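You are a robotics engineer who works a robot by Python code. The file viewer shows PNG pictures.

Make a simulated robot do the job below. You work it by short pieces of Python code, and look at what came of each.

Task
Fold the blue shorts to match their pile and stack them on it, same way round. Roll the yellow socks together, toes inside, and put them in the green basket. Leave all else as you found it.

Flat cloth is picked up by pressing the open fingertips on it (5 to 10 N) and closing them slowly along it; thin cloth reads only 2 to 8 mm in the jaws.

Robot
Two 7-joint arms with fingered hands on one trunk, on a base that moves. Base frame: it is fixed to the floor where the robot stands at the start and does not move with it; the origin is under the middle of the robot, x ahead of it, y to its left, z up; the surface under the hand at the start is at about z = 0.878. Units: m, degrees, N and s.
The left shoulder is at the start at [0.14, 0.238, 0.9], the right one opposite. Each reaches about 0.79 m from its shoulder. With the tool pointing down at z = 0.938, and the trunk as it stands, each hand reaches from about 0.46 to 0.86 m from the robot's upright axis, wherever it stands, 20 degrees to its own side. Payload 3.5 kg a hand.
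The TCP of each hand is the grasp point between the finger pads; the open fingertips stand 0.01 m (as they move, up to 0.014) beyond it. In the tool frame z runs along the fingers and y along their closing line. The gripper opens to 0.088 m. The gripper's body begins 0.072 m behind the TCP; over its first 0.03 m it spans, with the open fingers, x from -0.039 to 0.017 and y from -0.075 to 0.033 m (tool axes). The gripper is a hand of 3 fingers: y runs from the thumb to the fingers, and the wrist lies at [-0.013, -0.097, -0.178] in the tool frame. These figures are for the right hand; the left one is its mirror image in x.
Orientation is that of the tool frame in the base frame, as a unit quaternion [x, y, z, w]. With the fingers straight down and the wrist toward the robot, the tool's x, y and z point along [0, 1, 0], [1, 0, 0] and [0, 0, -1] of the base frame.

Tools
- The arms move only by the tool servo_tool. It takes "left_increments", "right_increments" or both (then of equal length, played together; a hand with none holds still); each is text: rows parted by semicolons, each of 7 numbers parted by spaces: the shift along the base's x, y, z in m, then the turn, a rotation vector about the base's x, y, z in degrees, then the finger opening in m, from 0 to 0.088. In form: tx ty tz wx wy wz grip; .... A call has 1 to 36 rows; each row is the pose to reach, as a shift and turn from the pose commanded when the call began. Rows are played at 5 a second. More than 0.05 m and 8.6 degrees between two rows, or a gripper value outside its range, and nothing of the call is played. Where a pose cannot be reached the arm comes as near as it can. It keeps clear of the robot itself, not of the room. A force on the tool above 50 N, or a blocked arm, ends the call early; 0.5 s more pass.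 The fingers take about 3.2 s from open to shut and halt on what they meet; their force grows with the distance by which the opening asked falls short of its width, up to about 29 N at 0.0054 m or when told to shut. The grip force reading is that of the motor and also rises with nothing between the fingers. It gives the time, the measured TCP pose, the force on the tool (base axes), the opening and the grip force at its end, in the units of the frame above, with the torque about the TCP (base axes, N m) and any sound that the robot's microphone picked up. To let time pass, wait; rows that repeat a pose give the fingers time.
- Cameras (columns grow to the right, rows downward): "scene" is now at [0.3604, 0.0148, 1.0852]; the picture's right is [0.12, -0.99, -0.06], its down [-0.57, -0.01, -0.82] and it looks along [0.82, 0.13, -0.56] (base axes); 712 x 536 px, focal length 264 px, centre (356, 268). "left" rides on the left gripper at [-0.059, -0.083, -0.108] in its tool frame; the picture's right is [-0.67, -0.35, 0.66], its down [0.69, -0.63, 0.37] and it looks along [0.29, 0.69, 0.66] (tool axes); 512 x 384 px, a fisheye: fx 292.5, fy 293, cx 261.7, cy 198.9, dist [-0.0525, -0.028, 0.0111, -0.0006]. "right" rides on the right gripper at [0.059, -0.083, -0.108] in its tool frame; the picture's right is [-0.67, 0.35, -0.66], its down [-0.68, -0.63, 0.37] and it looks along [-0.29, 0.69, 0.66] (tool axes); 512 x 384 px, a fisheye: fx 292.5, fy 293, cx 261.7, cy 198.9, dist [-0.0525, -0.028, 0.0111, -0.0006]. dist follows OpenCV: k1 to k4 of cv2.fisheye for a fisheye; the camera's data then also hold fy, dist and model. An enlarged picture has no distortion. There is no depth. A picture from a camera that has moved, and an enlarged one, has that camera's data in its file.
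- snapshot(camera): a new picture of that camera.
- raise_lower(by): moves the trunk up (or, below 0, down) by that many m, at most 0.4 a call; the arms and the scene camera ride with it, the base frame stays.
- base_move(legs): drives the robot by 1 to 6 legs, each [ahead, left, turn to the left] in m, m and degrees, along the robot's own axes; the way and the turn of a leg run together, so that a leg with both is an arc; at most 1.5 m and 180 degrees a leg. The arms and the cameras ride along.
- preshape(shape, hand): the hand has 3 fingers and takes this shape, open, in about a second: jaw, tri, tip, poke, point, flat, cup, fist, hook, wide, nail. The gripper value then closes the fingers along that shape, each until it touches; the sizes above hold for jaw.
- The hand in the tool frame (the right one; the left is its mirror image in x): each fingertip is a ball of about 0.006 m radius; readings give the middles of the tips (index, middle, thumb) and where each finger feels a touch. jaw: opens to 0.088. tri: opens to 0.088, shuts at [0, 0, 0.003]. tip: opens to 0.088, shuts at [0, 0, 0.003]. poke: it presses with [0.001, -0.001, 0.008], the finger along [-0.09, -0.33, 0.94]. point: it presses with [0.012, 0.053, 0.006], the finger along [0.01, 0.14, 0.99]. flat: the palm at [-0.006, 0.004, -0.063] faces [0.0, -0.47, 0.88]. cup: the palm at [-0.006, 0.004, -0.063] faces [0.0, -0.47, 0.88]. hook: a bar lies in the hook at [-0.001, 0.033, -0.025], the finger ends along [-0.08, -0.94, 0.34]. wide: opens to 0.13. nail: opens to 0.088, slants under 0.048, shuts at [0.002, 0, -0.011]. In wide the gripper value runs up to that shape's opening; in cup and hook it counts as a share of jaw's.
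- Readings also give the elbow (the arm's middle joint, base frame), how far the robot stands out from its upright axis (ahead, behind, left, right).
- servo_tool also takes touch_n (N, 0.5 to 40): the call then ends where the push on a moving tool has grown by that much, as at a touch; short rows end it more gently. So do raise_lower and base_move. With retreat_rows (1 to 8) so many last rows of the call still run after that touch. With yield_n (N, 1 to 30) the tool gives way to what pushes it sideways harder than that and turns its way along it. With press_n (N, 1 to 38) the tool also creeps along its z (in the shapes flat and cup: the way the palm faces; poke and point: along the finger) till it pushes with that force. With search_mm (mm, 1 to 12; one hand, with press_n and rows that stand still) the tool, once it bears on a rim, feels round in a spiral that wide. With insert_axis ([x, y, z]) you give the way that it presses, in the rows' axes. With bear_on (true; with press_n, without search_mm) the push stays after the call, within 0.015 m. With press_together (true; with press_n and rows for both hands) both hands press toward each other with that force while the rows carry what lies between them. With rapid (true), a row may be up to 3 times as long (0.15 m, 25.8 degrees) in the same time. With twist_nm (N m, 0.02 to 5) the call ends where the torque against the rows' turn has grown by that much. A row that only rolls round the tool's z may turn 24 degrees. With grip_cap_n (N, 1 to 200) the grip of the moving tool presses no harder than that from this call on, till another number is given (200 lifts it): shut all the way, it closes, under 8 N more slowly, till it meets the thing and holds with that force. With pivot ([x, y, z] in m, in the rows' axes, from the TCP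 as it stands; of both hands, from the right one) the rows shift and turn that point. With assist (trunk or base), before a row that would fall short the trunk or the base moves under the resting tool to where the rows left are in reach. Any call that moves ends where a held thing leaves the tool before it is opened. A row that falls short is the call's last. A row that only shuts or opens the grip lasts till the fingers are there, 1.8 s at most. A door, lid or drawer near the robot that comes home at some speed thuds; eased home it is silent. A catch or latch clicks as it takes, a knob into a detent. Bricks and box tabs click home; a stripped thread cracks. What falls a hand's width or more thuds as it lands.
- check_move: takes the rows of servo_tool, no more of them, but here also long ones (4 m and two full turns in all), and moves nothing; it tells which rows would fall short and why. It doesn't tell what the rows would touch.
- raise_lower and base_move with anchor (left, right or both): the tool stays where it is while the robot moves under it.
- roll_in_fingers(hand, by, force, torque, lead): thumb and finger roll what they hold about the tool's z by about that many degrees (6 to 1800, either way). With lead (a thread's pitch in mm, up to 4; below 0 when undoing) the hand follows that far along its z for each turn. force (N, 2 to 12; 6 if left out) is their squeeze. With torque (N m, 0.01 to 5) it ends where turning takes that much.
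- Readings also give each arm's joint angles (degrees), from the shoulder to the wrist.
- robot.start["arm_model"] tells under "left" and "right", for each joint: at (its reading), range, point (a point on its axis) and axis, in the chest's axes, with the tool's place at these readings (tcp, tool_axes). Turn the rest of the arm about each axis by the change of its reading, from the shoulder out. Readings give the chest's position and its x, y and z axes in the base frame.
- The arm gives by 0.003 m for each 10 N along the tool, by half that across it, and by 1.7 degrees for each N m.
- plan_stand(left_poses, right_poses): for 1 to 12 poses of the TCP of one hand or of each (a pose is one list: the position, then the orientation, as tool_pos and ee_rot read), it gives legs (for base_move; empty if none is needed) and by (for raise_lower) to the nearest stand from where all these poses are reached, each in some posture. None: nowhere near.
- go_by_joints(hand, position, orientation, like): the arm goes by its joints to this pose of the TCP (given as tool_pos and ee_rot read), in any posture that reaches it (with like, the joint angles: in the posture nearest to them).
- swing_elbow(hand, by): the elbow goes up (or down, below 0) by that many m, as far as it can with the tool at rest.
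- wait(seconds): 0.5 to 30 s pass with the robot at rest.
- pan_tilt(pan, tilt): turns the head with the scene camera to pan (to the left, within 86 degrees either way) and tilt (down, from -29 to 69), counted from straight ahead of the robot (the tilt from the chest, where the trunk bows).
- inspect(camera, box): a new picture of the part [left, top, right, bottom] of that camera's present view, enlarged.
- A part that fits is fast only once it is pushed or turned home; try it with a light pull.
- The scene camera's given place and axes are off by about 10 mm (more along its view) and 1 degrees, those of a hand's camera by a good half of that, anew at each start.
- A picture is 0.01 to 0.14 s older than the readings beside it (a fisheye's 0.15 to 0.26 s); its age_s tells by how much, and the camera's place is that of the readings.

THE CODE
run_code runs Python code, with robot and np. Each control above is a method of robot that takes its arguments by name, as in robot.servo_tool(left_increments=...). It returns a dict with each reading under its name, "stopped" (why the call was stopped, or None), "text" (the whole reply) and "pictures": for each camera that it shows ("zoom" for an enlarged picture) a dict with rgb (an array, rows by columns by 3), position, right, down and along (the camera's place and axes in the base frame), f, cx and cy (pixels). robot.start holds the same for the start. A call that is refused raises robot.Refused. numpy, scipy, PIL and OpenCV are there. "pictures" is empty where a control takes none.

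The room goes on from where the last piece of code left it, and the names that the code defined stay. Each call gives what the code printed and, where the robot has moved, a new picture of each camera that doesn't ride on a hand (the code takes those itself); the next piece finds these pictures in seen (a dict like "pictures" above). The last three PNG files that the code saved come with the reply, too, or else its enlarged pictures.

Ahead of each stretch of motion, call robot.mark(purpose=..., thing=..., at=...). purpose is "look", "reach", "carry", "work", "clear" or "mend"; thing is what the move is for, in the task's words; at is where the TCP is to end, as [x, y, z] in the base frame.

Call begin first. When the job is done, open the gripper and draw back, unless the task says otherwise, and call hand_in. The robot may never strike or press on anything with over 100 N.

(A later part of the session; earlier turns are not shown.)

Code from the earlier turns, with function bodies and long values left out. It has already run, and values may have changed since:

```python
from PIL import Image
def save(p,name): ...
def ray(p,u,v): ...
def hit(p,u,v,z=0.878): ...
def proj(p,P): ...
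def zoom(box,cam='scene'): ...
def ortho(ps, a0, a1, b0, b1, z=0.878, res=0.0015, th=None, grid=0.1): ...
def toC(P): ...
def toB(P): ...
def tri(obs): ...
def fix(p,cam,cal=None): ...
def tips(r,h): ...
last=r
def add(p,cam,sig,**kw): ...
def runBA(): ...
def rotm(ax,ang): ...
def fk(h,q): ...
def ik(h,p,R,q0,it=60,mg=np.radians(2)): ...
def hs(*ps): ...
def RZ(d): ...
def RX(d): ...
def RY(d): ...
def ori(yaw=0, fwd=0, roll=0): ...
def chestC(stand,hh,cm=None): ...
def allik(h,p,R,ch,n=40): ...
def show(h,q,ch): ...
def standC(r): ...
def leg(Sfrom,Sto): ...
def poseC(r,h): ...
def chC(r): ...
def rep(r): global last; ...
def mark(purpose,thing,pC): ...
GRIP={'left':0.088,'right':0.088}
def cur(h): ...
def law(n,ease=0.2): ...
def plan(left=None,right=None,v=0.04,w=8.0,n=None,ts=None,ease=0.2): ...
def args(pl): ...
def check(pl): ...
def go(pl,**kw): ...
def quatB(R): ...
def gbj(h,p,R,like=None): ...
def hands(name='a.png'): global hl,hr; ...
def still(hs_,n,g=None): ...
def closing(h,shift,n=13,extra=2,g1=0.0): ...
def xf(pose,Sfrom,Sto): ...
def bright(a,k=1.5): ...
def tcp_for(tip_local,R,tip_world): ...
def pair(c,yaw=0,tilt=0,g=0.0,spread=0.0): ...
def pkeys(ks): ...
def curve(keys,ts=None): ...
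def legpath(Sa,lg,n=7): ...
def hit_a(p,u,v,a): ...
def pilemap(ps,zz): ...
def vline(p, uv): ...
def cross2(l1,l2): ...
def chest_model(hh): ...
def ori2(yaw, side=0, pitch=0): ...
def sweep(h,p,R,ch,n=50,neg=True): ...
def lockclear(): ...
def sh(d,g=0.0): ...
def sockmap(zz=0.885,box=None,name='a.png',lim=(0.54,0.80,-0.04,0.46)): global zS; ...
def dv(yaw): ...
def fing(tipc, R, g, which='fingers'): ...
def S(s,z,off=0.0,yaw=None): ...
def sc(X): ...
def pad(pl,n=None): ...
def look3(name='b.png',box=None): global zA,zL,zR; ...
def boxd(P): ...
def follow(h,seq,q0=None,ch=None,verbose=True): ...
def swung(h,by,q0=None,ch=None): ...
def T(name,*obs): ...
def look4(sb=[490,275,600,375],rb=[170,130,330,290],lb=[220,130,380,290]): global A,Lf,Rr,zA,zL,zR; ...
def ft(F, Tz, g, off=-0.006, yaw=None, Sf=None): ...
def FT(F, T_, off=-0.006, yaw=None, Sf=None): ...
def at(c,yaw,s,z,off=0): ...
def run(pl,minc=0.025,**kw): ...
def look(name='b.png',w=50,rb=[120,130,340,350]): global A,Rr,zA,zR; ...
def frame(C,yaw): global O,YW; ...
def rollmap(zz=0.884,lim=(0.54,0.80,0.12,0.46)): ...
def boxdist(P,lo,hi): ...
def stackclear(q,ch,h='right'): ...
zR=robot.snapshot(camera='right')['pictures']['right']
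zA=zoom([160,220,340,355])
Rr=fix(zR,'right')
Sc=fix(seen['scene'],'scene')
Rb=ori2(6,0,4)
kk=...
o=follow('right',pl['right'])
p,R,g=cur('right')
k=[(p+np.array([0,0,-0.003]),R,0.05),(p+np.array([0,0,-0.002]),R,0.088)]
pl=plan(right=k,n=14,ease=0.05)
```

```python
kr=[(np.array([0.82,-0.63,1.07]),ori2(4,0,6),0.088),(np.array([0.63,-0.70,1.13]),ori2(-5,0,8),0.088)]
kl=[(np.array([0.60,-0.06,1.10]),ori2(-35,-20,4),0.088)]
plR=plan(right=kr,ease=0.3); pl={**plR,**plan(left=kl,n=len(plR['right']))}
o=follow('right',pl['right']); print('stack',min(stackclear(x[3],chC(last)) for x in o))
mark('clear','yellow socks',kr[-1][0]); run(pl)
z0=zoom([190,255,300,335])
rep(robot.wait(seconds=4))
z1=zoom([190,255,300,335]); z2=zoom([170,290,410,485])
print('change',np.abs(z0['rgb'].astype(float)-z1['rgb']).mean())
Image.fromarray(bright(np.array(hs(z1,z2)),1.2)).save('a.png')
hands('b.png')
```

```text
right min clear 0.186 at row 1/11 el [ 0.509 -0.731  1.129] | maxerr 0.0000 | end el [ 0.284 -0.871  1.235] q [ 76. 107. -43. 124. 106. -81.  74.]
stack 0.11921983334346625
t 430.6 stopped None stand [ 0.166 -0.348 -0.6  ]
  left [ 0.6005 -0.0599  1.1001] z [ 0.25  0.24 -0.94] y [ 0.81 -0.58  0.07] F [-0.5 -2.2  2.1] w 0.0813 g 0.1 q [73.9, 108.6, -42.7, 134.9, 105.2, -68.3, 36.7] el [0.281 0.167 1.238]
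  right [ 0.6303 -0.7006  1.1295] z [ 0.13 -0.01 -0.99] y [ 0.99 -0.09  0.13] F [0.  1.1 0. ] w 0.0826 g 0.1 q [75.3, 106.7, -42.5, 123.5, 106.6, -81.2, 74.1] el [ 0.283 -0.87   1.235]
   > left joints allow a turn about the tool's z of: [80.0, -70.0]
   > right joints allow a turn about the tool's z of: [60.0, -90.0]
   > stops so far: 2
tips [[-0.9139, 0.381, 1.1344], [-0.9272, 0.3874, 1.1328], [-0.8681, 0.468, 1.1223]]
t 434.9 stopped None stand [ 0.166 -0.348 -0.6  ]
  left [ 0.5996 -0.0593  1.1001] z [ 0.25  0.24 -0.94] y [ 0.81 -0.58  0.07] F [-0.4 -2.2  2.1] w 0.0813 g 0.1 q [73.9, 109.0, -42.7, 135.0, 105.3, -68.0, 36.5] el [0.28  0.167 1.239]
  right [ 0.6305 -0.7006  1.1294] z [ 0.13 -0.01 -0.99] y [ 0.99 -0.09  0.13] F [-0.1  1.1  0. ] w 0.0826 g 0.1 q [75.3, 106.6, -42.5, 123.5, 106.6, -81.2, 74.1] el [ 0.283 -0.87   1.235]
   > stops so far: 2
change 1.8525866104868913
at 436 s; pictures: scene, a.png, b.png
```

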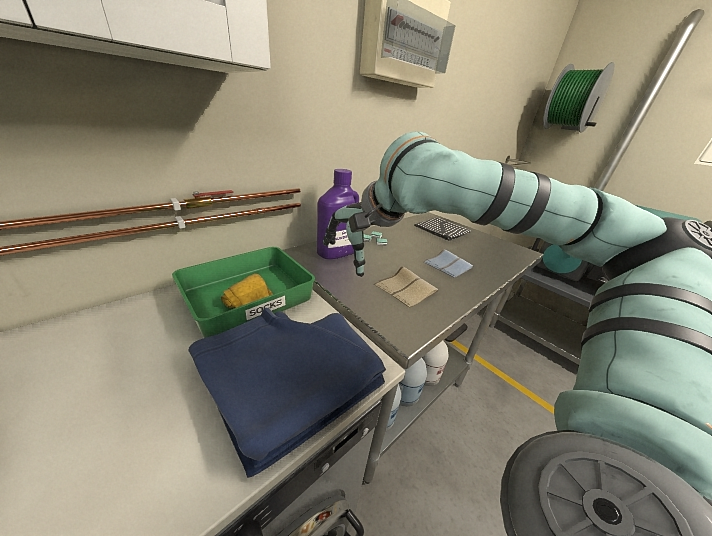

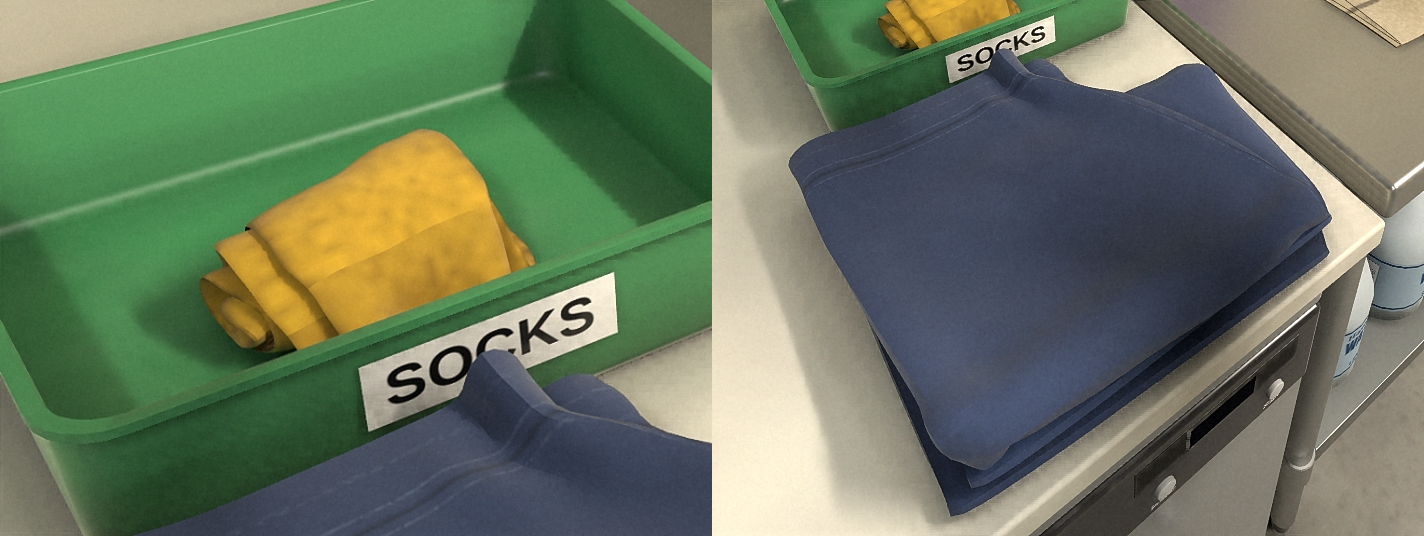

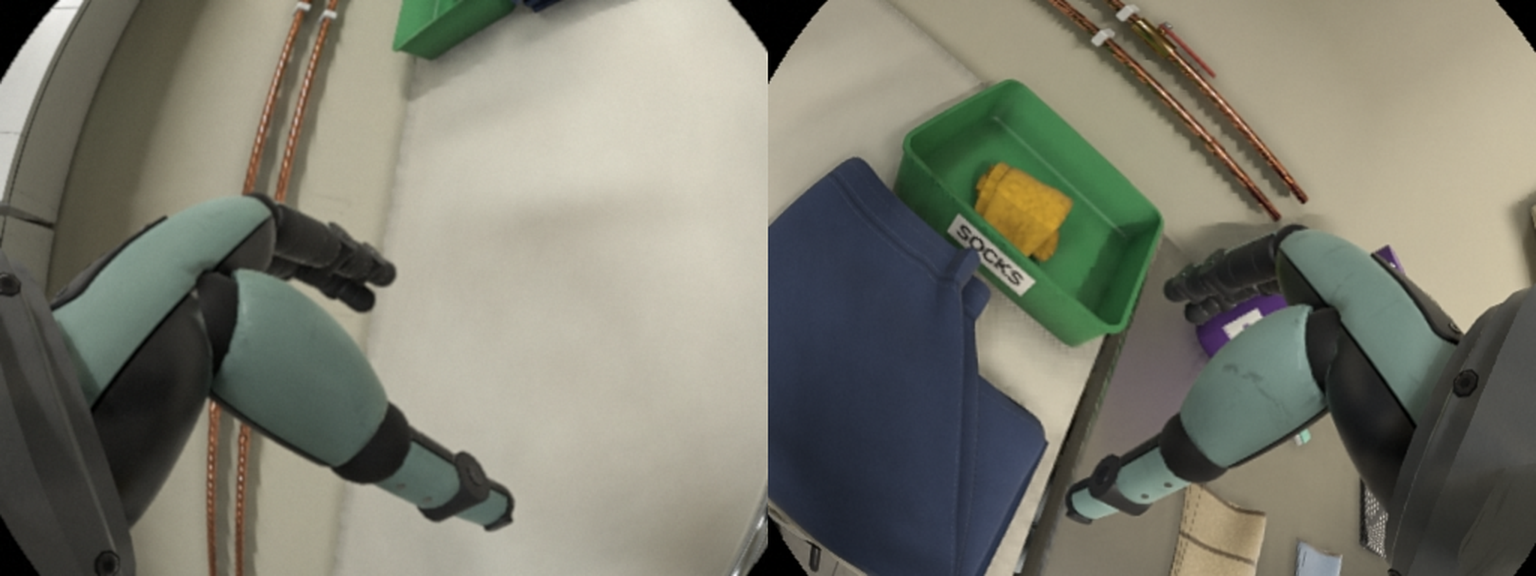

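Request:
hand_in()

```text
Handed in.
```

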